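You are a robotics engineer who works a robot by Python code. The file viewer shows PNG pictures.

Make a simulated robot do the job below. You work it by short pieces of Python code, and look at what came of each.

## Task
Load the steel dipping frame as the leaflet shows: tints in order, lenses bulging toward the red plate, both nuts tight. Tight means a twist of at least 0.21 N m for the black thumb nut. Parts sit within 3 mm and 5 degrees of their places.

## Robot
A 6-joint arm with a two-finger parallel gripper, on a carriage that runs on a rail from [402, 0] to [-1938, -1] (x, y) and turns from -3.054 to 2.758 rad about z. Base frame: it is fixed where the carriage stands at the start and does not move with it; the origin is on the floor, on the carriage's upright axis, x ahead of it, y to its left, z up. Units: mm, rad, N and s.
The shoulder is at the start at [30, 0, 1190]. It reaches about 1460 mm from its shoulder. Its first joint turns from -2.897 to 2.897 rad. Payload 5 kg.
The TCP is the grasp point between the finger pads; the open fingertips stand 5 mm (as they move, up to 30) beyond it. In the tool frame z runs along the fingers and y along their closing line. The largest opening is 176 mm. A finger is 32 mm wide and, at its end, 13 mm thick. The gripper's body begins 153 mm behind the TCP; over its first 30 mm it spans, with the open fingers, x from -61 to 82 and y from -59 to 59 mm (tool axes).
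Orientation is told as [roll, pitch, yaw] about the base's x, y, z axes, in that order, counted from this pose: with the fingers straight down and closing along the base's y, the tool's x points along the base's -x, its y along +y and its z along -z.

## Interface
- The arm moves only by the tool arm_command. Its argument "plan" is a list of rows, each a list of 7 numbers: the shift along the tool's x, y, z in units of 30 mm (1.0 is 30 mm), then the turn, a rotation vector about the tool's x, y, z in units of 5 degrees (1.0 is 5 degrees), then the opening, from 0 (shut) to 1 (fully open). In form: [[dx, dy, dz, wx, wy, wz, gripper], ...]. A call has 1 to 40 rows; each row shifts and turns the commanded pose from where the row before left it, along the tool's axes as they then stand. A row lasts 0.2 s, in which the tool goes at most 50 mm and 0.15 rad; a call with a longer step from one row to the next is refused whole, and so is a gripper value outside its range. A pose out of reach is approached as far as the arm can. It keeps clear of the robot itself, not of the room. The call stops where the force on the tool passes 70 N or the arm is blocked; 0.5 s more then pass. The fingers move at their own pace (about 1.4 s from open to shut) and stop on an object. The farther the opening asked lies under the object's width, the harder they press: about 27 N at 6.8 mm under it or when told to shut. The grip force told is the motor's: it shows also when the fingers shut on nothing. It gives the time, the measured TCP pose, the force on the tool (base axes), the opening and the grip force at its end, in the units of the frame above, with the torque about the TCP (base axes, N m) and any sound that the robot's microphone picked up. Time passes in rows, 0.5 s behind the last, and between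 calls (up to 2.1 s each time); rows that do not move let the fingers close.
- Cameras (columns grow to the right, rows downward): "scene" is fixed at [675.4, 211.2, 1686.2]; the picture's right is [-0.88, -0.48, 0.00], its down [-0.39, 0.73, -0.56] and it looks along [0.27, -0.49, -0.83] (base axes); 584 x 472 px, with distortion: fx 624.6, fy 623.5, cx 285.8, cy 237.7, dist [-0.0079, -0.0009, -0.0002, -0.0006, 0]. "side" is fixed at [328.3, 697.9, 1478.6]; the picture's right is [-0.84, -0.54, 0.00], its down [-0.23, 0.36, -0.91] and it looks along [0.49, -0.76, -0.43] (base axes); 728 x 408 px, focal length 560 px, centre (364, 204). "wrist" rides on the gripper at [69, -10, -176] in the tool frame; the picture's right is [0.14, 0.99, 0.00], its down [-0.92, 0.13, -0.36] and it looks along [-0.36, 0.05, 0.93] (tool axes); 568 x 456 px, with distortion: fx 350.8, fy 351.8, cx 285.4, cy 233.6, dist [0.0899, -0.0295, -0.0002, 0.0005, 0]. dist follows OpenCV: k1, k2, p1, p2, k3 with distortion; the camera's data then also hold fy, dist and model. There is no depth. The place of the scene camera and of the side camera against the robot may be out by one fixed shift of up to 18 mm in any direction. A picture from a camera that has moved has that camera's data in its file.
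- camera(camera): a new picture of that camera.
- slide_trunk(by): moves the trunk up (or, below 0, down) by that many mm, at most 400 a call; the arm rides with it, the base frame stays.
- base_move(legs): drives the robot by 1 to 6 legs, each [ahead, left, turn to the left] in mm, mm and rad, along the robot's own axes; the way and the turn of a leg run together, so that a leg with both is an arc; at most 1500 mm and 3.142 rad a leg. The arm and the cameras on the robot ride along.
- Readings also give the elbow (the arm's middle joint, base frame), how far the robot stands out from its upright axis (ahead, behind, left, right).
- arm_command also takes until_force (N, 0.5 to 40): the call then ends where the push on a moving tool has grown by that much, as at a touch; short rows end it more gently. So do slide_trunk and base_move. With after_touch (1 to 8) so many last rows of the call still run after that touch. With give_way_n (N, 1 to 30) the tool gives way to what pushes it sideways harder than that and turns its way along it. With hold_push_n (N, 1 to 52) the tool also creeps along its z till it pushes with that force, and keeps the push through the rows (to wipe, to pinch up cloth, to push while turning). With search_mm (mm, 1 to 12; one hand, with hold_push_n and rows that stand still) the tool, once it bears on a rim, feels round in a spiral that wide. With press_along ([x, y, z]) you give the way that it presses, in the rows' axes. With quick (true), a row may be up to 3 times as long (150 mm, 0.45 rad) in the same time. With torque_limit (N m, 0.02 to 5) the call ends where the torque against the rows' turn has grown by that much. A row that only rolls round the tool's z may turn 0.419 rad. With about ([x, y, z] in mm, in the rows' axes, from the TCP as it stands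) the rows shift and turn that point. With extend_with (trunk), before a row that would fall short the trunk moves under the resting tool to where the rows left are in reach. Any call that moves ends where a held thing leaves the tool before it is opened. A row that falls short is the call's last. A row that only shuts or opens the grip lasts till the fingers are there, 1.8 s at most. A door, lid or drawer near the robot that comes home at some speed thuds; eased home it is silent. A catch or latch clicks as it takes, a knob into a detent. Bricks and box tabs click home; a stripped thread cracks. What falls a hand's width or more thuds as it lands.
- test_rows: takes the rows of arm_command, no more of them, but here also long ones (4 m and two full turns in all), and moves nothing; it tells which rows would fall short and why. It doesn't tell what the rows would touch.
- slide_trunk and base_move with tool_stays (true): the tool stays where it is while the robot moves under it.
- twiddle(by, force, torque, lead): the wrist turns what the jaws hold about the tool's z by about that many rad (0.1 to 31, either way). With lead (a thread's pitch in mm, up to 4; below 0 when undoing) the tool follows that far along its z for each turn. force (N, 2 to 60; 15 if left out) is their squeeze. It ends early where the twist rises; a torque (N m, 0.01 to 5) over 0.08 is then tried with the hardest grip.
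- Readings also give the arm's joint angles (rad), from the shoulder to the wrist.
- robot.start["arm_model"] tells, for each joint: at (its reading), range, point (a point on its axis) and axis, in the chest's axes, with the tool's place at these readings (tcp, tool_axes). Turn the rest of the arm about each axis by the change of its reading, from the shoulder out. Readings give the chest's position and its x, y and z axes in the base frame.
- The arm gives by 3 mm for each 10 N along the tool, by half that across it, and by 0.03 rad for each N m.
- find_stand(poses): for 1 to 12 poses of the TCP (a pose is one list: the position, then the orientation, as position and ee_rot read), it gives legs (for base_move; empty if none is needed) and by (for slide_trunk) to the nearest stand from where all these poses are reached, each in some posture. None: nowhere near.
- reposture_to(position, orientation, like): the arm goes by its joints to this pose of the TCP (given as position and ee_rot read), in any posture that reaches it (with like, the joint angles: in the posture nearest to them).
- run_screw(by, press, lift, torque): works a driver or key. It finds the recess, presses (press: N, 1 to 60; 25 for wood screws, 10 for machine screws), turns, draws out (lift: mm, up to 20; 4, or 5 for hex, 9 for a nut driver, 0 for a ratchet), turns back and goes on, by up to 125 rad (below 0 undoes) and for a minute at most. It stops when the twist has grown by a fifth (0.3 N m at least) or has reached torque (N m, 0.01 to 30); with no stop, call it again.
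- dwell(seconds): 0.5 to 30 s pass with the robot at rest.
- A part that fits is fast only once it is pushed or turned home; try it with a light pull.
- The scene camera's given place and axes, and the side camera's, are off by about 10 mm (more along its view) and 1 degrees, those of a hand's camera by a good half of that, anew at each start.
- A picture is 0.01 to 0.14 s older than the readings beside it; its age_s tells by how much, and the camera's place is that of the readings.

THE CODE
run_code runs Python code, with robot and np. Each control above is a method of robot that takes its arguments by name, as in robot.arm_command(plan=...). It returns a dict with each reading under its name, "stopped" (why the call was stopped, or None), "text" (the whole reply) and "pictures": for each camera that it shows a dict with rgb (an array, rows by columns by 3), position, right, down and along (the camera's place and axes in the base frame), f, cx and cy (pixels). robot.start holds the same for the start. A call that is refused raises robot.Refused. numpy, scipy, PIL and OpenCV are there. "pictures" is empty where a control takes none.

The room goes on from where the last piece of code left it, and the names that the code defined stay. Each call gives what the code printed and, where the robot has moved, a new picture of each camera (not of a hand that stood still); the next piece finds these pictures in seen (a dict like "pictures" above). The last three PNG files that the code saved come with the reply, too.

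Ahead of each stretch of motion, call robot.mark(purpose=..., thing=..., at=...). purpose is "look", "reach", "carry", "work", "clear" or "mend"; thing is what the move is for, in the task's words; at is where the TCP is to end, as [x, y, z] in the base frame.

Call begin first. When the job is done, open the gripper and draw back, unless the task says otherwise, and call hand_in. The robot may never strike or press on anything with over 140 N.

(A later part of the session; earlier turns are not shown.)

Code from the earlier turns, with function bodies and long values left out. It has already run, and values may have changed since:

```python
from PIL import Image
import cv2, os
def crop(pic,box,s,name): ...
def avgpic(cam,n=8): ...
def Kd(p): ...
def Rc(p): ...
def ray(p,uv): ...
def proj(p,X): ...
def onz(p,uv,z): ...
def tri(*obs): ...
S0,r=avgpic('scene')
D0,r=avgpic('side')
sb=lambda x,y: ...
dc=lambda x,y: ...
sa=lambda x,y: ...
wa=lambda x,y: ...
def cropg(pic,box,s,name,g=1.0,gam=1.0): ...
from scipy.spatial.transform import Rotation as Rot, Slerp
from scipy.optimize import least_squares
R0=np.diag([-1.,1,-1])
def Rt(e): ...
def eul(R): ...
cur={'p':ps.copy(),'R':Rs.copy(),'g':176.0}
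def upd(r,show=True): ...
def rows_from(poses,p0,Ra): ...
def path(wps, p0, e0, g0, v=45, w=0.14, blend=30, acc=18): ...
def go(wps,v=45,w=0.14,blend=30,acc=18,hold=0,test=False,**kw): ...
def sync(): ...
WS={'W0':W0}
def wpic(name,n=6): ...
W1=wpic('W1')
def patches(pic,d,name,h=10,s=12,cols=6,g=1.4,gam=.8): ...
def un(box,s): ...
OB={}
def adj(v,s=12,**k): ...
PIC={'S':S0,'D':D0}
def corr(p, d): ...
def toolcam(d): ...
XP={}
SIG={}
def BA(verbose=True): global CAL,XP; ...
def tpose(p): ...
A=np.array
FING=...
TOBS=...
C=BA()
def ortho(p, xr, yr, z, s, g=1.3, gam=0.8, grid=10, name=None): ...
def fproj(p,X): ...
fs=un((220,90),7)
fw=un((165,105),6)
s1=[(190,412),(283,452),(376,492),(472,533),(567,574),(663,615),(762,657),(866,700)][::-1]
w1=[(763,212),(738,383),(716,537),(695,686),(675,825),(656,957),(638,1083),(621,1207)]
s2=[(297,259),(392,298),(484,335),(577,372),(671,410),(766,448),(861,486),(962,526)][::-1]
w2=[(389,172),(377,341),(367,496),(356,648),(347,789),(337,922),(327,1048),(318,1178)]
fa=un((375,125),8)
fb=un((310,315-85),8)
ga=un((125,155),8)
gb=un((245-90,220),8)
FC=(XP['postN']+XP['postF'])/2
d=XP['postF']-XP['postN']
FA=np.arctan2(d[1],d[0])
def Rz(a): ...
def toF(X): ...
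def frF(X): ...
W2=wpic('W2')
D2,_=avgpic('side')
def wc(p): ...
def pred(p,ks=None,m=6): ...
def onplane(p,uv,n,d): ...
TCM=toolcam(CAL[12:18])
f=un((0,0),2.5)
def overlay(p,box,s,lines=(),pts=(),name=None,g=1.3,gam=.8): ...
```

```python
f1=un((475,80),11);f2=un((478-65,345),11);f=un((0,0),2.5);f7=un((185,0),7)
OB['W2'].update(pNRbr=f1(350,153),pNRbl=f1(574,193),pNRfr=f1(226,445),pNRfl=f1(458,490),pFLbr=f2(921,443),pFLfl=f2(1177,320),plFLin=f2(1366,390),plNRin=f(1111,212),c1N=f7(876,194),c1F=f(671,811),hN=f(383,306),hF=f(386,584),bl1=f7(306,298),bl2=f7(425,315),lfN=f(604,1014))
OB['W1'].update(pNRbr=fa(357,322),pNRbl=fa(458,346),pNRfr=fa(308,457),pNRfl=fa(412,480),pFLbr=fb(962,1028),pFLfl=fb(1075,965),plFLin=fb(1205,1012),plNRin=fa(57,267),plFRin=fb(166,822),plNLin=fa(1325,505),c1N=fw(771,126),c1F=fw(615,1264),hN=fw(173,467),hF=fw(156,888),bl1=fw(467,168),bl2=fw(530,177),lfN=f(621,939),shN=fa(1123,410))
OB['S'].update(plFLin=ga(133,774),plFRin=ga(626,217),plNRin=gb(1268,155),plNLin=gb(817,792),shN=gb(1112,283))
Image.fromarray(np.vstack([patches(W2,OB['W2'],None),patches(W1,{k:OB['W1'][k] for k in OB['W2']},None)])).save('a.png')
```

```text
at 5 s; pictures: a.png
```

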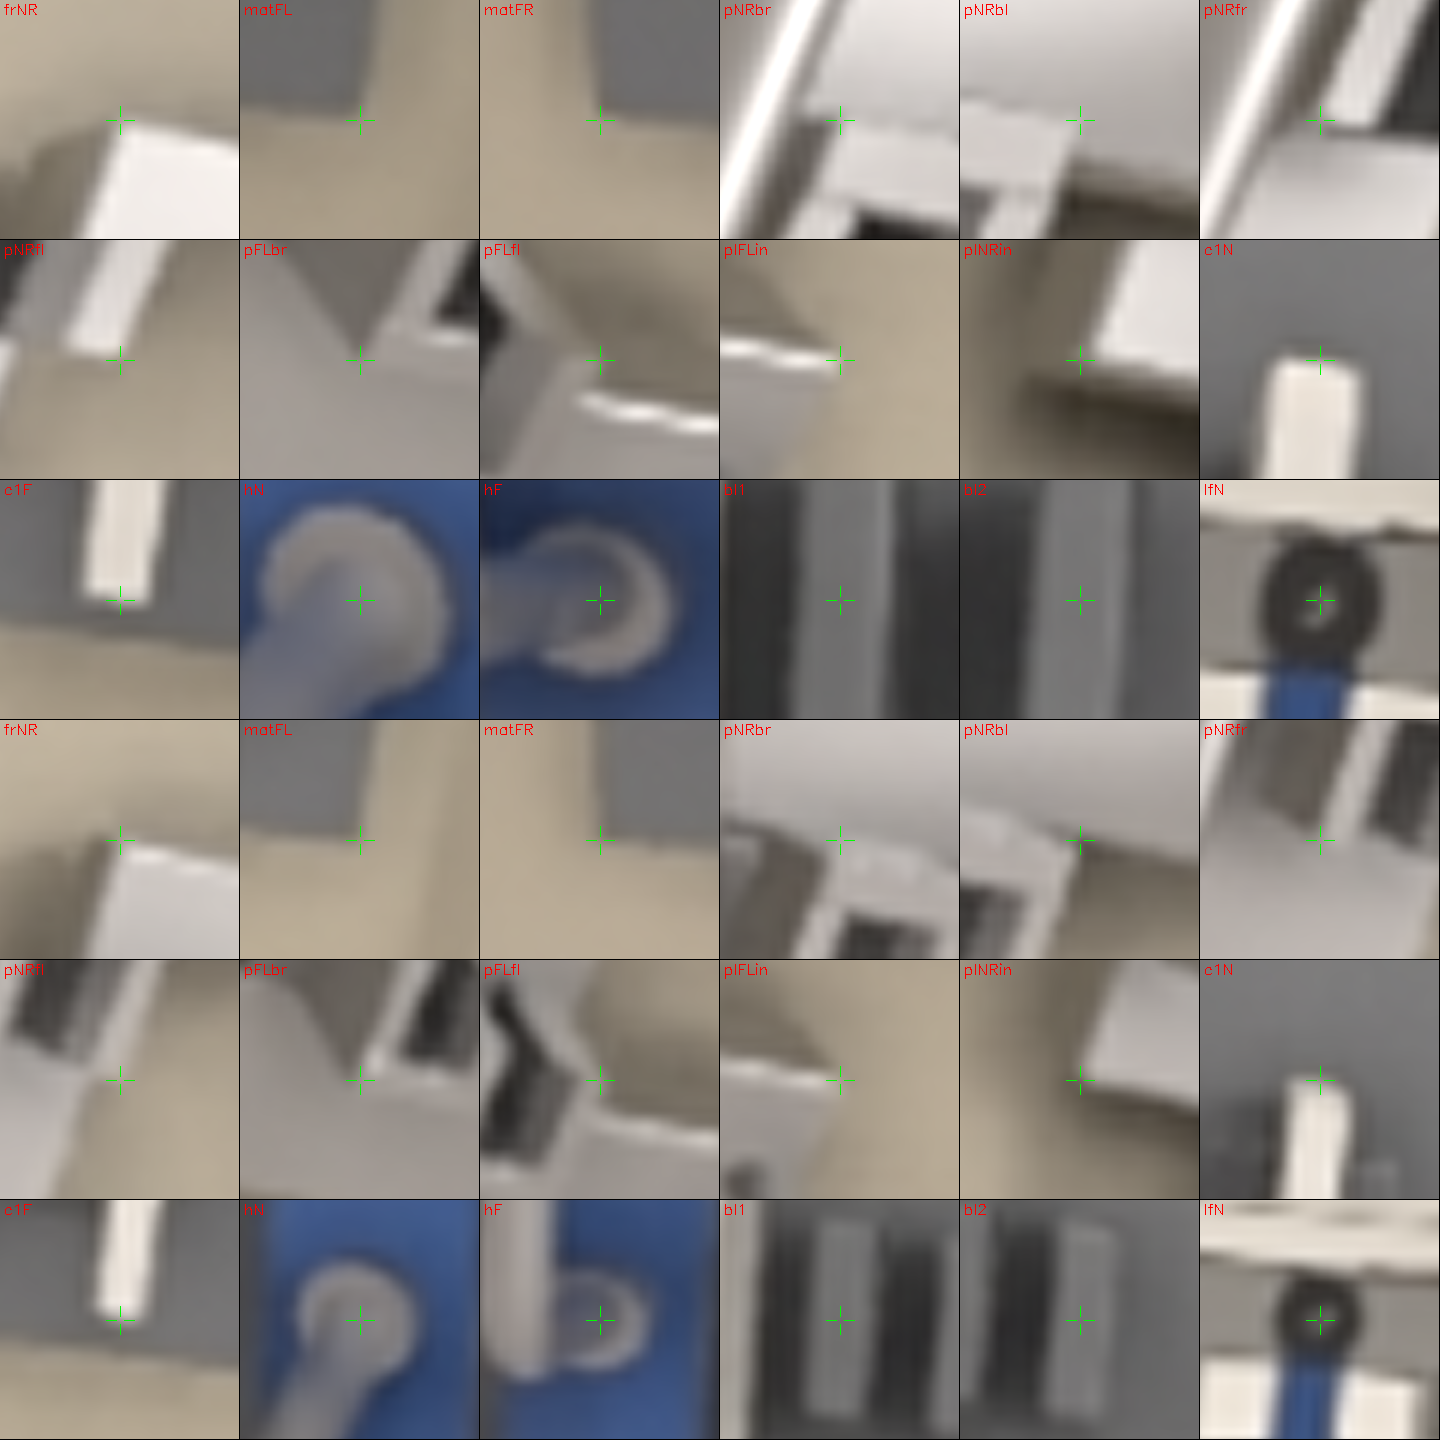

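```python
adj('W2',plNRin=(10,-1),pNRfl=(0,-4),pNRbl=(-2,2),c1N=(-3,1),c1F=(-4,2),hN=(-4,0),hF=(-8,0),bl1=(2,0))
adj('W1',hN=(-3,0),hF=(-5,0),pNRfl=(-5,-5),pNRbl=(3,2))
def campose(tp,tR,d,base=None):
    t=toolcam(d);q=dict(base) if base is not None else dict(t)
    q['position']=tp+tR@t['position']
    for k in('right','down','along'):q[k]=tR@t[k]
    return q
def prior(p):
    a,Ra=tpose(p);return (a+p['tp'])/2,Rot.from_matrix((Ra+p['tR'])/2).as_matrix()
def wc(p): return campose(*p.get('fit',prior(p)),CAL[12:18],p)
GRP=[['matNR','matNL','matFL','matFR'],['holeN','holeF'],['frNR','frNL','plFLin','plFRin','plNRin','plNLin'],['postN','postF'],['leafBR','leafBL'],['pNRbr','pNRbl','pNRfr','pNRfl','pFLbr','pFLfl'],['hN','hF'],['bl1','bl2']]
TOBS=[('S','W1',[1,-88,0],TOBS[0][2]),('S','W1',[-1,-88,0],TOBS[1][2]),('D','W1',[1,-88,0],TOBS[2][2]),('D','W1',[-1,-88,0],TOBS[3][2]),('D','W0',[1,-88,0],TOBS[4][2])]
FING2=[(A(f(678,475)),1,-12.1),(A(f(780,490)),1,12.1)]
def BA(verbose=True):
    global CAL,XP,TCM
    names=sorted({k for v in OB for k in OB[v] if sum(k in OB[u] for u in OB)>=2})
    wv=[v for v in OB if v not in PIC];pr=[prior(WS[v]) for v in wv]
    getp=lambda v:C[v] if v in PIC else wc(WS[v])
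    X0=[XP[k] if k in XP else tri(*[(getp(v),OB[v][k]) for v in OB if k in OB[v]])[0] for k in names]
    x0=np.r_[CAL[:20],28,np.zeros(6*len(wv)),np.ravel(X0)];N=21
    def tps(x,i): return pr[i][0]+x[N+6*i:N+3+6*i],Rot.from_rotvec(x[N+3+6*i:N+6+6*i]).as_matrix()@pr[i][1]
    def cams(x):
        c={'S':corr(S0,x[0:6]),'D':corr(D0,x[6:12])}
        for i,v in enumerate(wv): c[v]=campose(*tps(x,i),x[12:18],WS[v])
        return c
    def res(x,rep=False):
        c=cams(x);X=dict(zip(names,x[N+6*len(wv):].reshape(-1,3)));r=[]
        for v in OB:
            ks=[k for k in OB[v] if k in X]
            e=fproj(c[v],[X[k] for k in ks])-np.array([OB[v][k] for k in ks]);r+=list((e/np.array([SIG.get((v,k),SIG.get(k,.3)) for k in ks])[:,None]).ravel())
            if rep: print(v,'rms %.2f'%np.sqrt((e**2).mean()),{k:np.round(a,1).tolist() for k,a in zip(ks,e) if np.abs(a).max()>.6})
        tcm=toolcam(x[12:18])
        e=fproj(tcm,[[a*x[18],b*87.85,x[19]] for _,a,b in FING]+[[a*x[18],b,x[20]] for _,a,b in FING2])-np.array([u for u,_,_ in FING+FING2]);r+=list(e.ravel()/.4)
        if rep:print('fing',e.ravel())
        for v,w,Pt,uv in TOBS:
            a,R=tps(x,wv.index(w));e=fproj(c[v],a+R@[Pt[0]*x[18],Pt[1],x[19]])[0]-uv;r+=list(e/.5)
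        for i in(0,6): r+=list(x[i:i+3]/15)+list(x[i+3:i+6]/.017)
        r+=list(x[12:15]/4)+list(x[15:18]/.008)+[(x[18]-16)/.4,(x[19]-5)/.5,(x[20]-29)/1.5]
        for i in range(len(wv)): r+=list(x[N+6*i:N+3+6*i]/.4)+list(x[N+3+6*i:N+6+6*i]/.0012)
        for grp in GRP:
            z=np.array([X[k][2] for k in grp if k in X]);r+=list((z-z.mean())/.2)
        return np.array(r)
    s=least_squares(res,x0,loss='soft_l1',f_scale=2,x_scale='jac',max_nfev=30);x=s.x
    sd=np.sqrt(np.diag(np.linalg.pinv(s.jac.T@s.jac,rcond=1e-15)))
    CAL=x[:N].copy();XP=dict(zip(names,x[N+6*len(wv):].reshape(-1,3)));TCM=toolcam(CAL[12:18])
    for i,v in enumerate(wv):WS[v]['fit']=tps(x,i)
    if verbose:
        res(x,True);print('W',x[12:15],x[15:18]*1000,'+-',sd[12:15],sd[15:18]*1000,x[18:N])
        for i,v in enumerate(wv):print(v,x[N+6*i:N+3+6*i],x[N+3+6*i:N+6+6*i]*1000,'tcp',tps(x,i)[0],eul(tps(x,i)[1]))
    return cams(x)
C=BA()
def frame_from_plates():
    global FC,FA
    n=(XP['plNRin']+XP['plNLin'])/2;fz=(XP['plFRin']+XP['plFLin'])/2;FC=(n+fz)/2;FA=np.arctan2(*(fz-n)[[1,0]]);print('frame',FC,FA)
frame_from_plates()
for k in XP:print(k,np.round(XP[k],1),np.round(toF(XP[k]),1))
for u in [(366,235),(500,261),(272,452),(410,481)]:print(toF(onz(C['W2'],f1(*u),XP['pNRbr'][2])))
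for u in [(990,412),(1085,430)]:print(toF(onz(C['W2'],f2(*u),XP['pNRbr'][2])))
def comb(L=108,h=34,w=2.2,ch=2.2,cz=4,d=26):
    P=[(-L,0),(-L,h-cz),(-L+ch,h)]
    for k in range(-3,4):
        x=27*k;P+=[(x-w-ch,h),(x-w,h-cz),(x-w,h-d),(x+w,h-d),(x+w,h-cz),(x+w+ch,h)]
    P+=[(L-ch,h),(L,h-cz),(L,0),(-L,0)];return np.array(P)
def combL(c,a,t=2.,**k):
    P=comb(**k);return [np.c_[P[:,0],np.full(len(P),y),P[:,1]]@Rz(a).T+c for y in(t,-t)]
L1=combL([965.6,-399.1,801.2],-.002);L2=combL([967.3,-458.5,801.2],.003)
overlay(C['W2'],(185,0,330,200),7,[L1[0],L1[1],L2[0]],name='a.png')
overlay(C['S'],(230,115,375,215),10,[L1[0],L2[0]],name='b.png',g=1.5)
overlay(C['D'],(340,190,455,250),12,[L1[0],L2[0]],name='c.png');
```

```text
W1 rms 0.24 {'postF': [0.1, 0.8], 'pNRbr': [-0.3, 0.8], 'pNRfl': [0.9, -0.2]}
W0 rms 0.13 {}
S rms 0.25 {'frNR': [0.7, -0.4], 'postF': [0.7, 0.4]}
D rms 0.31 {'holeF': [1.0, -0.1]}
W2 rms 0.14 {}
fing [ 0.073 -0.039  0.005 -0.038 -0.031 -0.035  0.     0.158  0.183  0.225 -0.27  -0.307]
W [-1.162  1.206  1.096] [-1.328 -2.425 -0.661] +- [0.406 0.38  0.5  ] [1.618 1.74  1.03 ] [15.77   5.093 27.849]
W1 [-0.012  0.076  0.152] [ 0.14   0.279 -0.817] tcp [ 900.419 -399.886 1011.121] [-0.002  0.004  0.   ]
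W0 [ 0.024  0.095 -0.019] [-0.079 -0.165  0.148] tcp [ 559.519 -664.712 1071.154] [ 0.001 -0.001  0.001]
W2 [ 0.009 -0.174 -0.121] [-0.027 -0.034  0.859] tcp [ 965.699 -398.212  899.977] [ 0.002 -0.    -0.   ]
frame [ 994.614 -223.441  809.904] -0.06137210487878055
bl1 [ 872.2 -449.5  813.1] [-108.3 -233.1  813.1]
bl2 [ 872.  -438.6  813.1] [-109.1 -222.3  813.1]
c1F [1082.6 -398.6  817.5] [  98.6 -169.4  817.5]
c1N [ 857.9 -399.2  819.1] [-125.7 -183.8  819.1]
cable [682.5 -48.4   3.2] [-322.2  155.6    3.2]
frNL [ 861.  -129.8  809.9] [-139.1   85.3  809.9]
frNR [ 850.7 -300.1  809.9] [-138.9  -85.4  809.9]
hF [1006.5 -493.3  827.4] [  28.4 -268.7  827.4]
hN [ 927.  -493.6  827.4] [ -51.  -273.8  827.4]
holeF [1092.9 -493.1  821.5] [ 114.6 -263.2  821.5]
holeN [ 841.5 -493.7  821.6] [-136.2 -279.1  821.6]
leafBL [1161.6  -52.5  804.1] [156.2 180.9 804.1]
leafBR [1165.4 -471.8  804.2] [ 185.7 -237.4  804.2]
lfN [1183.8 -412.4  809.4] [ 200.4 -177.   809.4]
matFL [1096.8 -379.3  802. ] [ 111.5 -149.3  802. ]
matFR [1097.4 -568.8  802. ] [ 123.8 -338.4  802. ]
matNL [ 837.6 -379.5  802. ] [-147.1 -165.3  802. ]
matNR [ 838.  -568.6  802. ] [-135.1 -354.1  802. ]
nut1 [ 997.8 -363.3  815.1] [  11.7 -139.4  815.1]
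pFLbr [1111.1 -190.4  823.4] [114.3  40.2 823.4]
pFLfl [1096.3 -175.7  823.4] [ 98.5  53.9 823.4]
pNRbl [ 880.1 -253.5  823.4] [-112.5  -37.   823.4]
pNRbr [ 879.2 -266.9  823.3] [-112.5  -50.5  823.3]
pNRfl [ 896.5 -254.   823.5] [-96.1 -36.5 823.5]
pNRfr [ 895.8 -268.1  823.4] [-95.9 -50.6 823.4]
plFLin [1111.6 -145.4  809.9] [111.9  85.1 809.9]
plFRin [1101.6 -315.3  809.9] [112.4 -85.1 809.9]
plNLin [ 887.6 -131.3  809.9] [-112.5   85.4  809.9]
plNRin [ 877.7 -301.9  809.9] [-111.9  -85.4  809.9]
postF [1118.7 -230.7  906.2] [124.3   0.4 906.2]
postN [ 869.5 -215.4  906.2] [-125.3    0.4  906.2]
shN [ 869.3 -214.7  891. ] [-125.6    1.   891. ]
tab [ 798.  -598.1  797.2] [-173.2 -386.   797.2]
[-108.352  -47.657  823.33 ]
[-108.359  -39.475  823.33 ]
[-96.081 -47.732 823.33 ]
[-95.953 -39.075 823.33 ]
[110.387  43.983 823.33 ]
[110.42   51.782 823.33 ]
at 5 s; pictures: a.png, b.png, c.png
```

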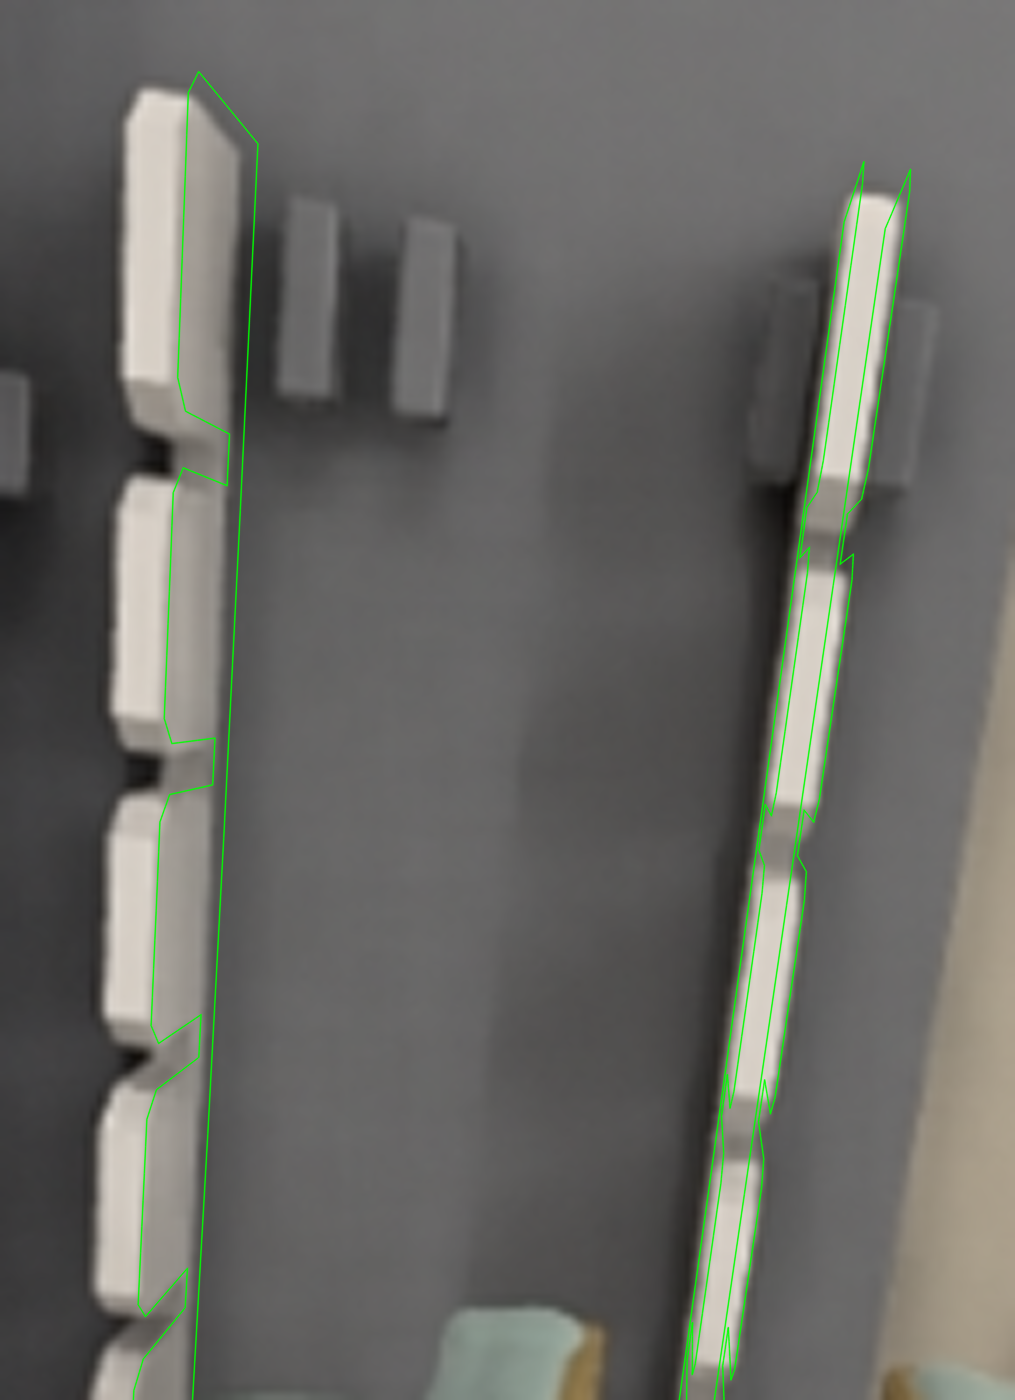

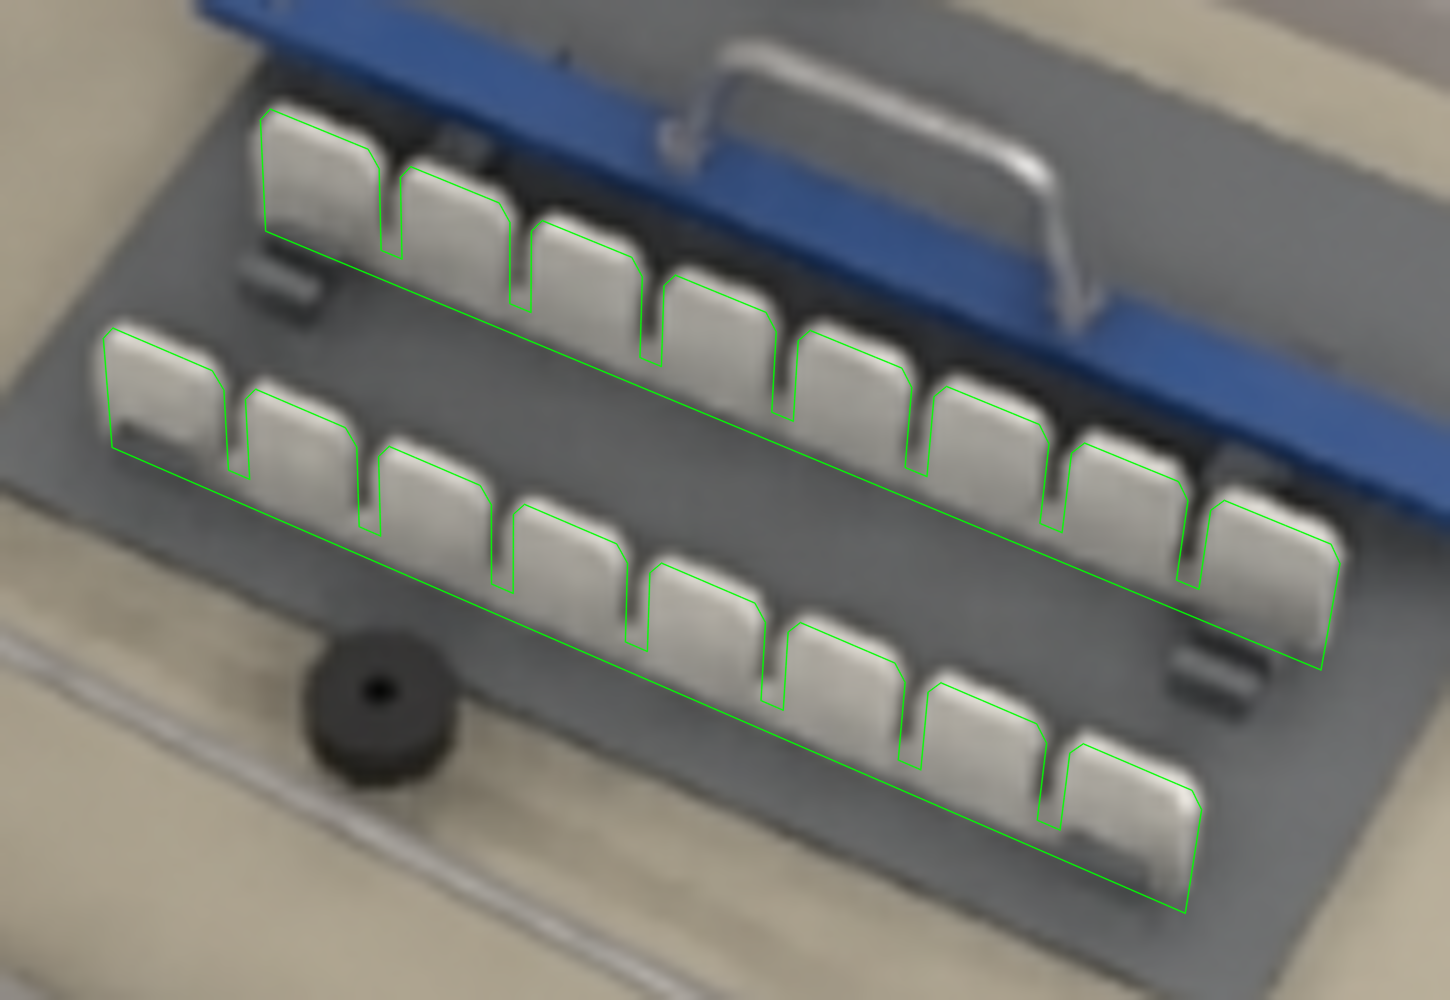

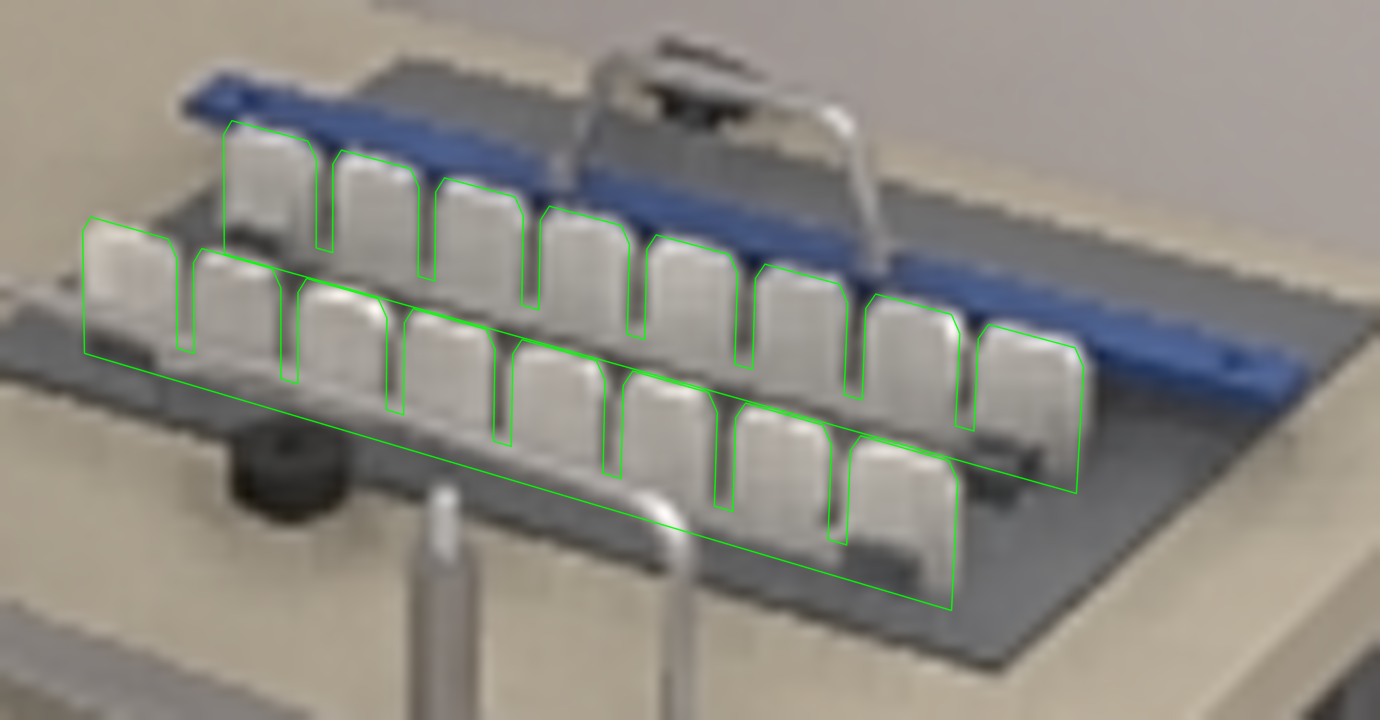

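```python
OB['S'].update(pFLbr=ga(268,575),pNRbr=gb(1186,235))
for k in('c1N','c1F'):OB['W1'].pop(k);OB['W2'].pop(k)
C=BA();frame_from_plates()
for k in XP:
    if k[0]=='p':print(k,np.round(XP[k],1),np.round(toF(XP[k]),1))
def lineX(*obs):
    M=[];b=[]
    for p,u in obs:
        o,v=ray(p,u);o=toF(o);v=v@Rz(FA);n=np.array([v[2],-v[1]]);n/=np.linalg.norm(n);M.append(n);b.append(n@o[1:])
    return np.linalg.lstsq(np.array(M),np.array(b),rcond=None)[0]
print('wireR',lineX((C['S'],gb(1260,10)),(C['W1'],fa(195,480)),(C['W2'],f1(150,330))))
print('railL right edge',lineX((C['S'],gb(760,490)),(C['W1'],fa(860,620))),'railR left edge',lineX((C['S'],gb(900,212)),(C['W1'],fa(350,590))))
print('comb top',tri((C['W2'],f7(836,479)),(C['S'],un((230,115),10)(1085,735))))
for z in(832,834):
    print([onz(C['W2'],f7(*u),z) for u in[(836,479),(791,805),(748,1100),(712,1367)]])
    print([onz(C['W2'],f7(*u),z) for u in[(147,382),(137,718),(128,1022),(119,1296)]])
```

```text
W1 rms 0.26 {'postF': [0.1, 0.9], 'pNRbr': [-0.4, 0.9], 'pNRfl': [0.8, -0.1], 'pFLbr': [-0.6, 0.0]}
W0 rms 0.13 {}
S rms 0.27 {'frNR': [0.7, -0.3], 'postF': [0.8, 0.4], 'pFLbr': [-0.6, -0.3]}
D rms 0.31 {'holeF': [1.0, -0.1]}
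W2 rms 0.16 {}
fing [ 0.055 -0.043 -0.021 -0.034 -0.023 -0.054  0.023  0.153  0.174  0.228 -0.28  -0.307]
W [-1.159  1.306  1.117] [-1.825 -2.432 -0.736] +- [0.406 0.372 0.499] [1.573 1.738 1.029] [15.768  5.094 27.863]
W1 [0.08  0.053 0.062] [ 0.173  0.219 -0.881] tcp [ 900.511 -399.91  1011.032] [-0.002  0.004  0.   ]
W0 [ 0.001  0.058 -0.009] [-0.072 -0.196  0.08 ] tcp [ 559.496 -664.749 1071.164] [ 0.001 -0.001  0.001]
W2 [-0.061 -0.112 -0.043] [-0.072  0.074  0.897] tcp [ 965.63  -398.151  900.055] [ 0.002  0.    -0.   ]
frame [ 994.689 -223.322  809.664] -0.061503102767207926
pFLbr [1109.5 -191.8  825. ] [112.6  38.5 825. ]
pFLfl [1095.  -177.1  825. ] [ 97.3  52.3 825. ]
pNRbl [ 880.  -254.3  824.9] [-112.5  -37.9  824.9]
pNRbr [ 879.2 -267.7  824.9] [-112.5  -51.3  824.9]
pNRfl [ 896.4 -254.8  825. ] [-96.2 -37.5 825. ]
pNRfr [ 895.7 -268.8  825. ] [-96.  -51.5 825. ]
plFLin [1111.7 -145.2  809.7] [112.   85.2 809.7]
plFRin [1101.7 -315.3  809.6] [112.5 -85.2 809.6]
plNLin [ 887.7 -131.1  809.7] [-112.5   85.4  809.7]
plNRin [ 877.6 -301.7  809.7] [-112.   -85.4  809.7]
postF [1118.9 -230.7  906. ] [124.5   0.3 906. ]
postN [ 869.6 -215.3  906. ] [-125.3    0.3  906. ]
wireR [-80.593 867.271]
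railL right edge [ 35.358 807.287] railR left edge [-33.466 808.932]
comb top (array([ 881.12 , -399.495,  833.789]), [0.16, 0.16])
[array([ 881.137, -399.358,  832.   ]), array([ 908.127, -399.233,  832.   ]), array([ 935.222, -399.326,  832.   ]), array([ 962.085, -399.119,  832.   ])]
[array([ 882.352, -459.906,  832.   ]), array([ 909.302, -459.663,  832.   ]), array([ 936.337, -459.319,  832.   ]), array([ 963.107, -458.961,  832.   ])]
[array([ 881.279, -399.442,  834.   ]), array([ 908.048, -399.318,  834.   ]), array([ 934.919, -399.41 ,  834.   ]), array([ 961.562, -399.205,  834.   ])]
[array([ 882.484, -459.492,  834.   ]), array([ 909.212, -459.251,  834.   ]), array([ 936.025, -458.91 ,  834.   ]), array([ 962.576, -458.555,  834.   ])]
at 5 s; pictures: none, as the robot has not moved
```

```python
def grip(g,n=1):
    r=upd(robot.arm_command(plan=[[0,0,0,0,0,0,g/176]]*n));cur['g']=g;return r
def tipz(op): return 30-(80-np.sqrt(80**2-(op/2-30)**2))
go([([965.9,-399.6,843],[0,0,0],24)],v=18,acc=10)
grip(0)
W3=wpic('W3');print(tpose(W3)[0],eul(tpose(W3)[1]))
L1=combL([965.9,-399.3,802],0,h=32,L=107.5,d=24);L2=combL([967.2,-458.6,802],.012,h=32,L=107.5,d=24)
overlay(wc(W3),(0,0,568,456),2.5,[L1[0],L1[1],L2[0]],name='a.png');
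```

```text
t 6.5 p [964.6, -398.8, 843.3] e [0.002, -0.001, -0.001] F [-0.9, 1.0, -0.1] M [-0.02, -0.03, 0.01] op 24.3 gf 0.0 stop None
  | joints allow a turn about the tool's z of: [3.316, -2.618]
  rows 5 err [-1.3  0.8  0.3] [ 0.002 -0.001 -0.001] q [0.403, 1.145, 0.0, 1.052, 0.003, 0.942, -0.405]
t 7.3 p [964.7, -398.8, 842.9] e [0.002, -0.001, -0.001] F [0.5, -0.5, -0.2] M [0.01, 0.0, 0.02] op 4.0 gf 23.0 stop None
  | mean force: [-0.15, -0.14, -0.29]
  | joints allow a turn about the tool's z of: [3.316, -2.618]
[ 967.068 -398.784  844.202] [ 0.003 -0.001  0.001]
at 7 s; pictures: scene, wrist, side, a.png
```

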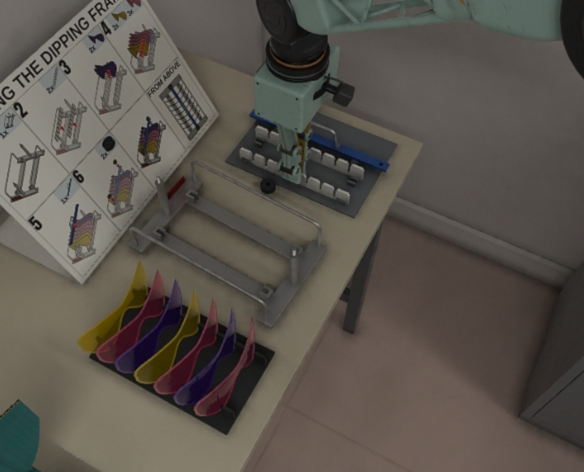

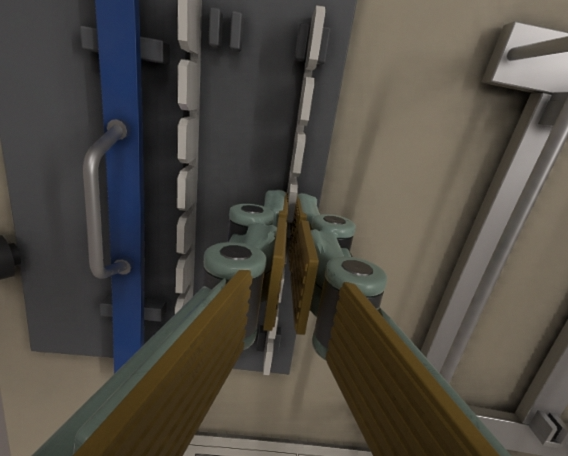

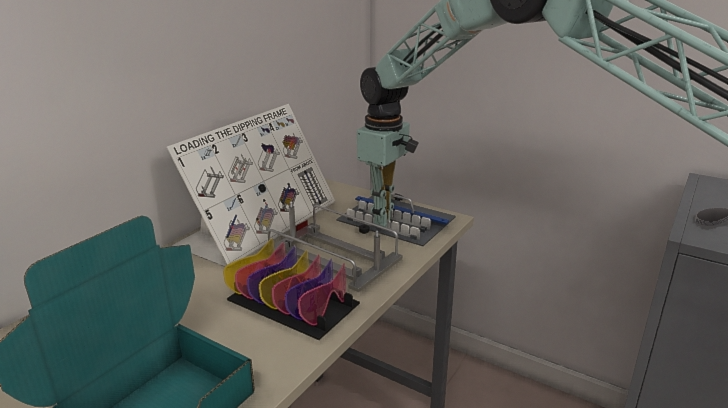

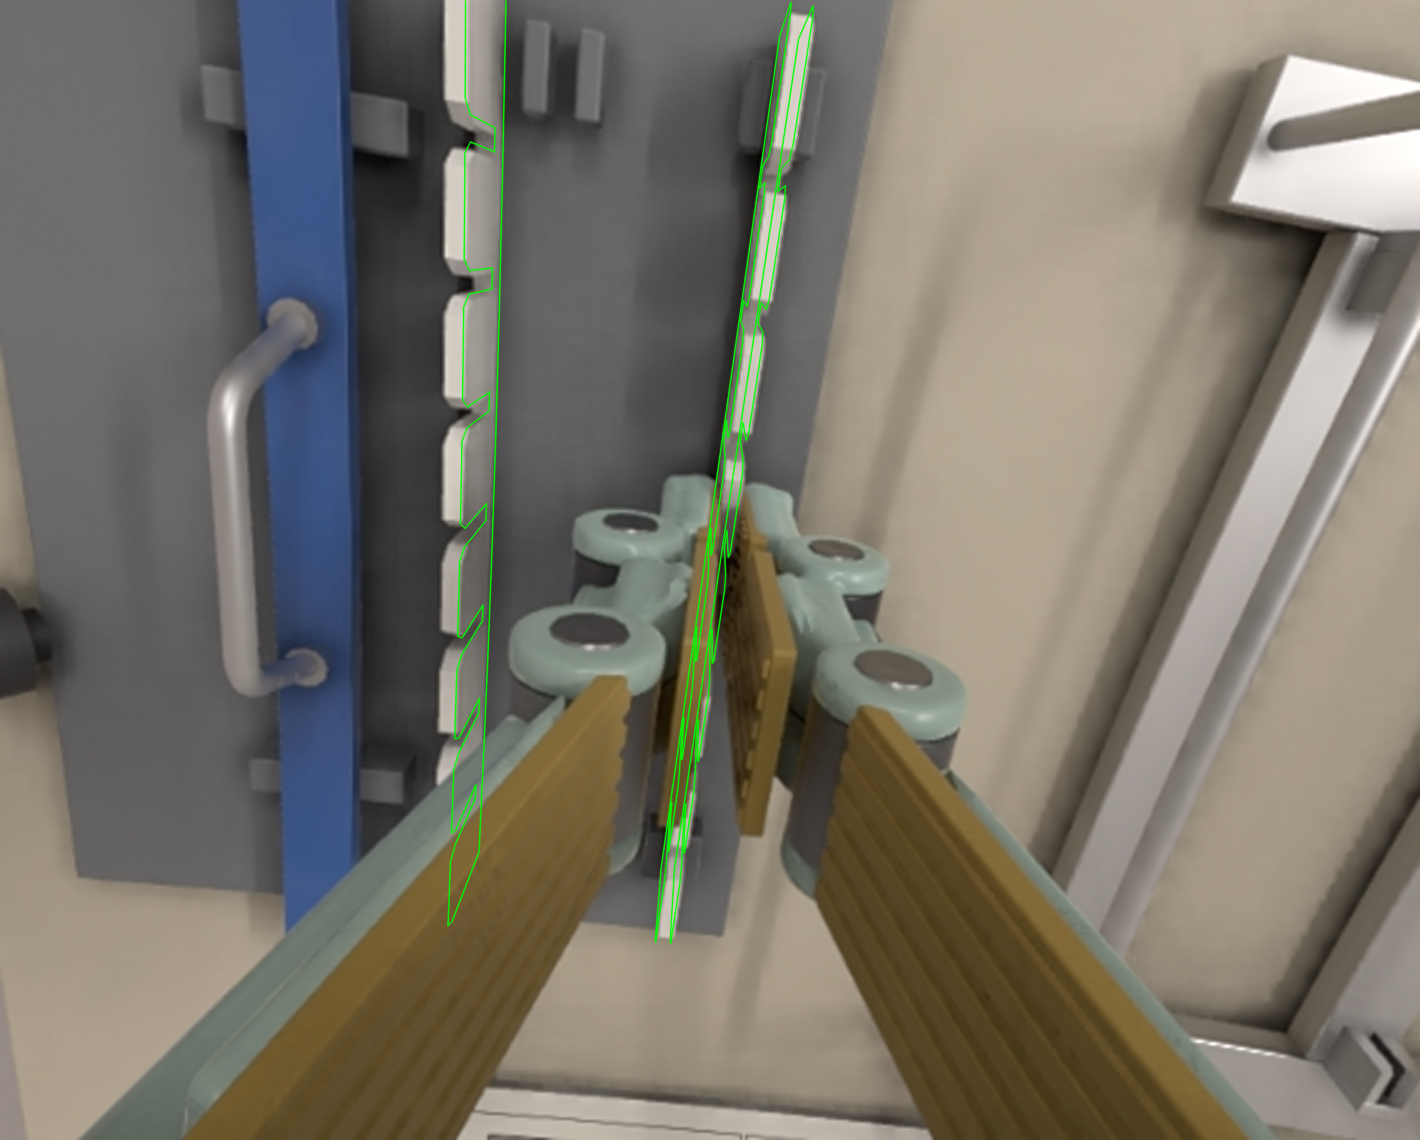

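```python
f=un((0,0),2.5)
OB['W3']={k:f(*v) for k,v in dict(frNR=(1289,55),plNRin=(1226,205),matFL=(723,936),matFR=(79,876),hN=(293,323),hF=(305,667),bl1=(536,66),bl2=(590,76),pFLbr=(1368,1101)).items()}
patches(W3,OB['W3'],'b.png')
robot.mark(purpose='carry',thing='first white comb',at=list(map(float,frF([0,45,849]))))
T=frF([0,45,0]);print(T)
go([([965.9,-399.6,952],[0,0,0],0),([T[0],T[1],952],[0,0,FA],0),([T[0],T[1],874],[0,0,FA],0)],v=32,acc=10,blend=[30,35],hold=1)
W4=wpic('W4');print(tpose(W4)[0],eul(tpose(W4)[1]));S4,_=avgpic('scene');D4,_=avgpic('side')
cropg(W4,(0,0,568,456),2.5,'a.png',1.3,.8)
OB['W4']=pred(W4);patches(W4,OB['W4'],'c.png');
```

```text
[ 997.455 -178.407    0.   ]
t 11.0 p [997.0, -178.7, 875.2] e [0.004, 0.003, -0.063] F [-0.5, 0.1, -0.4] M [0.02, 0.04, -0.01] op 4.0 gf 22.6 stop None
  | joints allow a turn about the tool's z of: [3.142, -2.793]
  rows 17 err [-0.455 -0.293  1.2  ] [ 0.004  0.003 -0.002] q [0.183, 1.063, 0.0, 1.183, 0.003, 0.899, -0.122]
[ 998.229 -177.604  875.749] [ 0.005  0.003 -0.062]
at 11 s; pictures: scene, wrist, side, b.png, a.png, c.png
```

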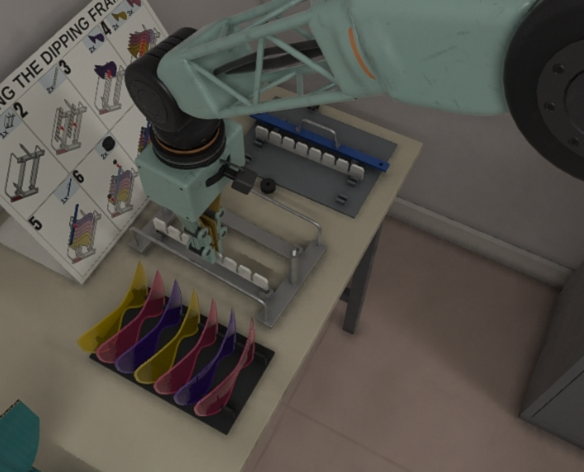

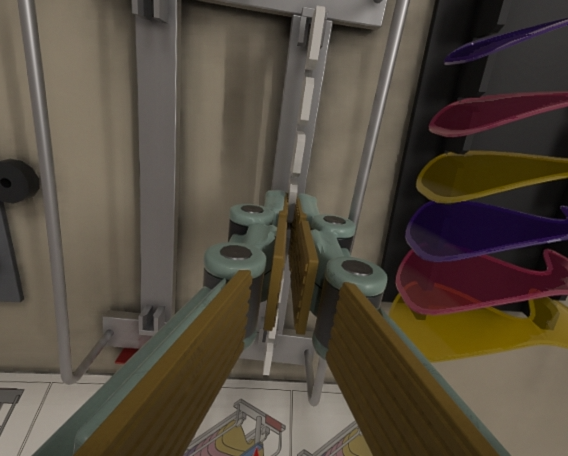

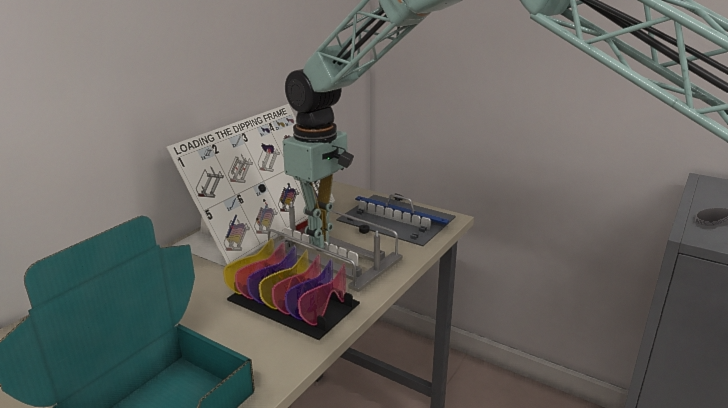

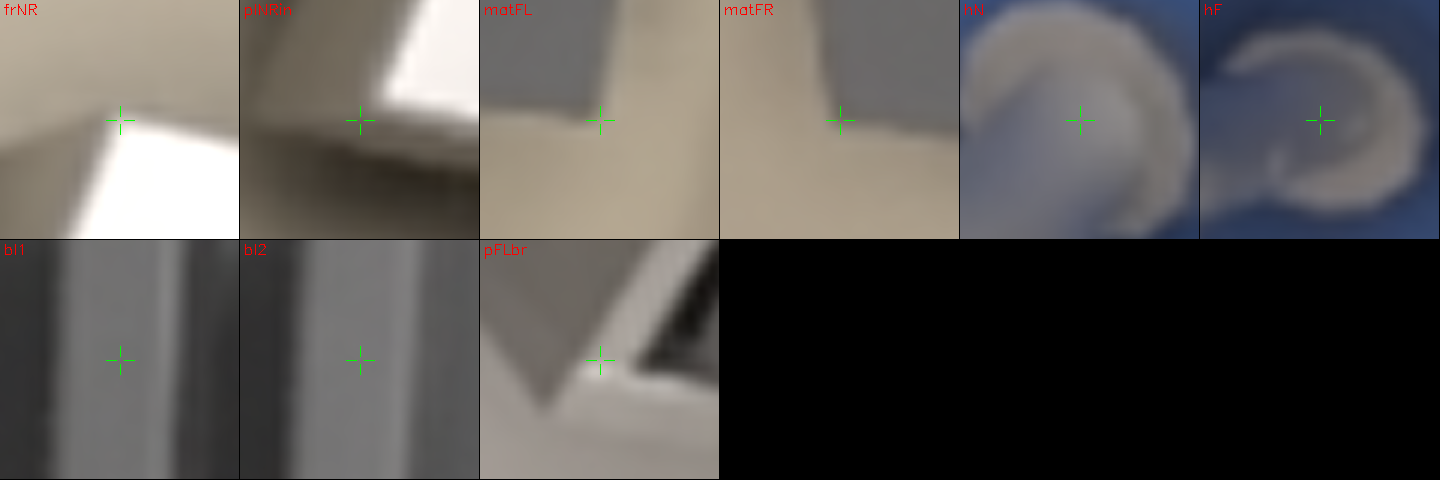

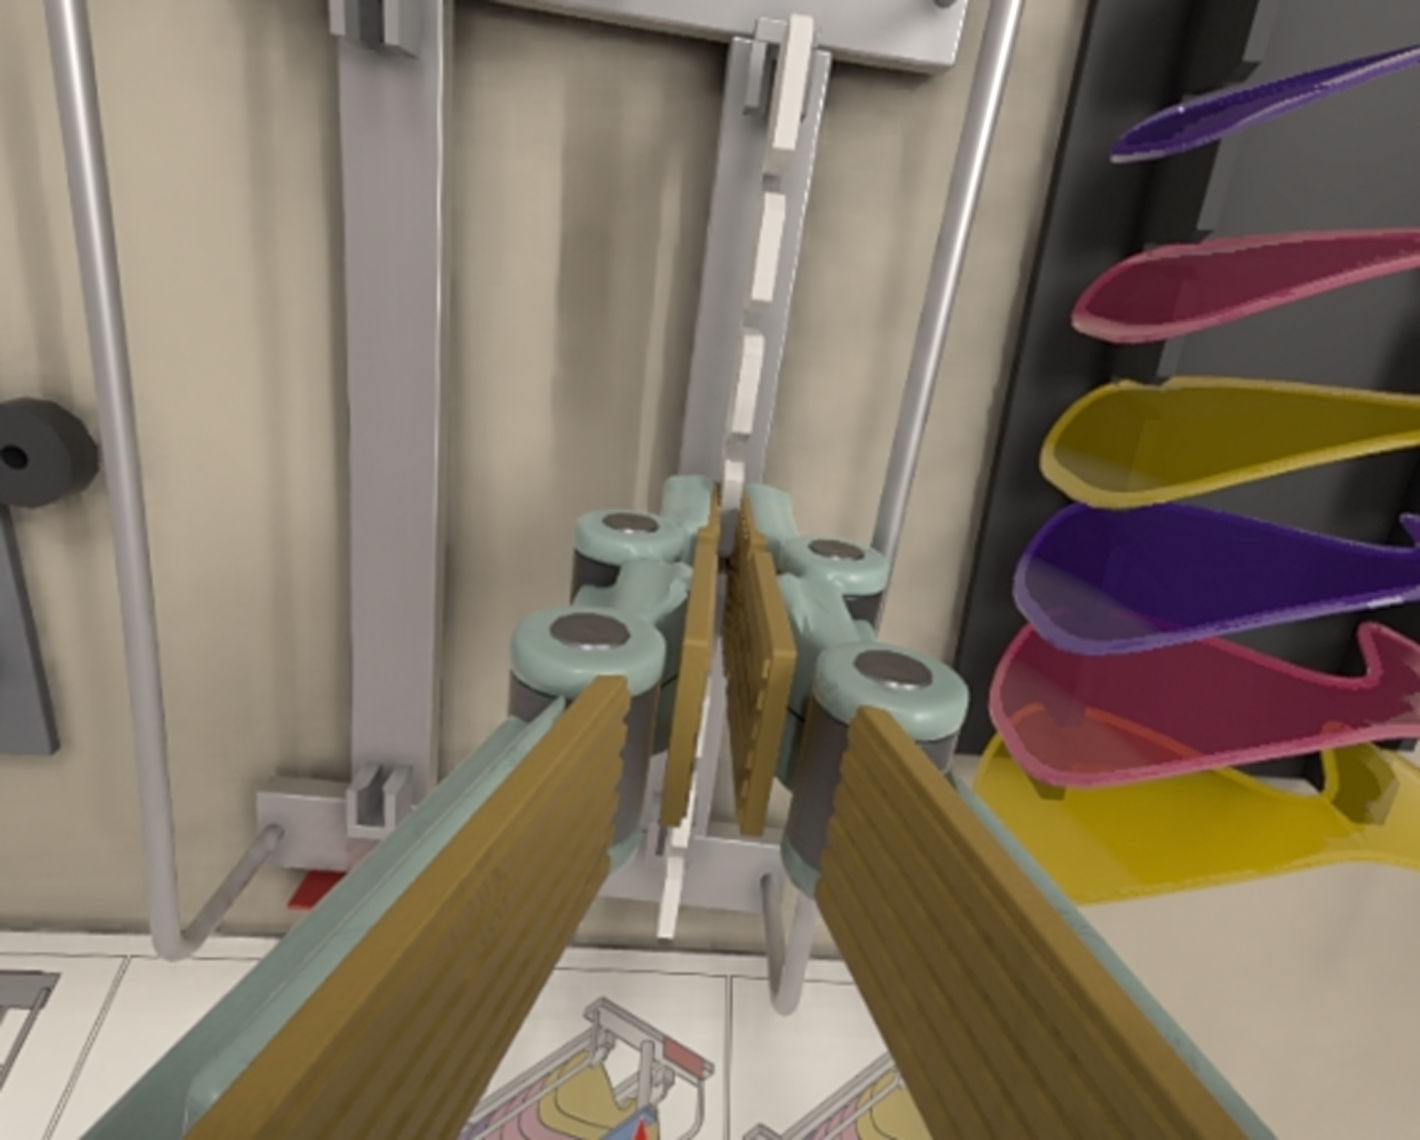

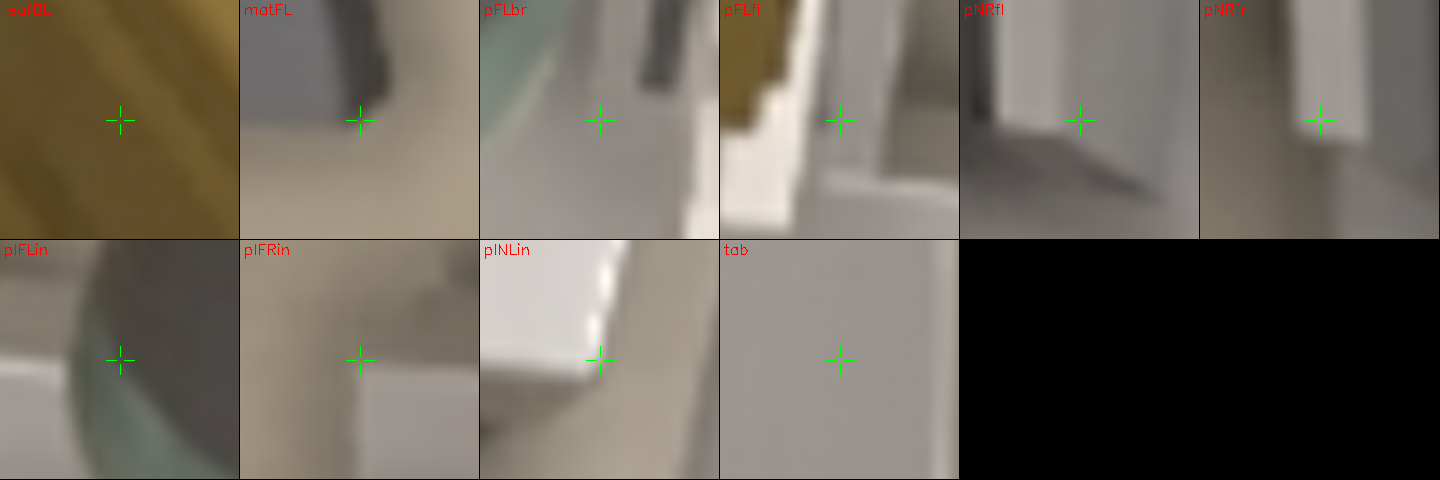

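```python
adj('W3',frNR=(-5,-6),plNRin=(14,-14),matFL=(-2,6),matFR=(-5,1),hN=(-5,0),hF=(0,1),pFLbr=(-55,55),bl1=(-5,0),bl2=(-5,0));SIG[('W3','bl1')]=SIG[('W3','bl2')]=.6
for k in('leafBL','pFLbr','pFLfl','plFLin','tab'):OB['W4'].pop(k)
adj('W4',matFL=(-10,8),pNRfl=(-16,16),pNRfr=(-24,17),plFRin=(-4,3),plNLin=(-2,20))
OB['W4']['nut1']=f(14,457)
C=BA();frame_from_plates()
def pocketL():
    L=[]
    for sx in(-1,1):
        for sy in(-1,1):
            L.append(frF([[sx*x,sy*45+y,825.2] for x,y in[(96.2,-7),(112.4,-7),(112.4,7),(96.2,7),(96.2,4.2),(108.4,4.2),(108.4,-4.2),(96.2,-4.2),(96.2,-7)]]))
        L.append(frF([[sx*x,y,FC[2]] for x,y in[(112.3,-85.2),(139,-85.2),(139,85.2),(112.3,85.2),(112.3,-85.2)]]))
    return L
tp,tR=W4['fit'];print('tcp in frame',toF(tp),eul(tR),FA)
def held(L,tp,tR): return [tp+np.array(l)@R0@tR.T for l in L]
HL=combL([0,0,-41.3],0,h=32,L=107.5,d=24)
Ls=pocketL()+[(l,(255,0,0)) for l in held(HL,tp,tR)]
Image.fromarray(np.hstack([overlay(C['W4'],(285,0,340,85),13,Ls),cropg(W4,(285,0,340,85),13,None,1.3,.8)])).save('a.png')
Image.fromarray(np.hstack([overlay(C['W4'],(245,300,300,385),13,Ls),overlay(C['W4'],(120,280,175,365),13,Ls)])).save('b.png')
def fx(v,pic): q=dict(C[v]);q['rgb']=pic['rgb'];q['frgb']=pic.get('frgb',pic['rgb']);return q
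overlay(fx('S',S4),(140,205,290,310),9,pocketL()+[(held(HL,tp,tR)[0],(255,0,0))],name='c.png',g=1.5);
```

```text
W1 rms 0.27 {'postF': [0.1, 0.9], 'pNRbr': [-0.5, 1.0], 'pNRfl': [0.6, -0.0], 'pFLbr': [-0.7, 0.1]}
W0 rms 0.15 {}
S rms 0.28 {'frNR': [0.8, -0.3], 'postF': [0.8, 0.4]}
D rms 0.32 {'holeF': [1.1, -0.1]}
W2 rms 0.16 {}
W3 rms 0.19 {}
W4 rms 0.15 {}
fing [ 0.05   0.008  0.004  0.008 -0.015 -0.121  0.054  0.119  0.144  0.235 -0.304 -0.315]
W [-0.998  1.344  1.111] [-2.004 -1.704 -1.032] +- [0.311 0.328 0.499] [1.303 1.307 0.941] [15.771  5.097 27.849]
W1 [ 0.216 -0.04  -0.021] [ 0.616  0.353 -1.393] tcp [ 900.646 -400.003 1010.948] [-0.001  0.004 -0.   ]
W0 [-0.021  0.153 -0.017] [0.081 0.084 0.222] tcp [ 559.474 -664.654 1071.156] [ 0.001 -0.001  0.001]
W2 [ 0.105 -0.266 -0.253] [ 0.383 -0.082  0.559] tcp [ 965.796 -398.304  899.845] [ 0.003 -0.    -0.001]
W3 [ 0.043 -0.143  0.447] [-0.951 -0.155  0.139] tcp [ 965.927 -398.935  843.998] [ 0.002 -0.001  0.   ]
W4 [-0.343  0.301 -0.102] [-0.086 -0.085  0.048] tcp [ 997.272 -177.852  875.373] [ 0.004  0.003 -0.062]
frame [ 995.    -223.35   809.319] -0.06315652997332744
tcp in frame [ -0.604  45.551 875.373] [ 0.004  0.003 -0.062] -0.06315652997332744
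at 11 s; pictures: a.png, b.png, c.png
```

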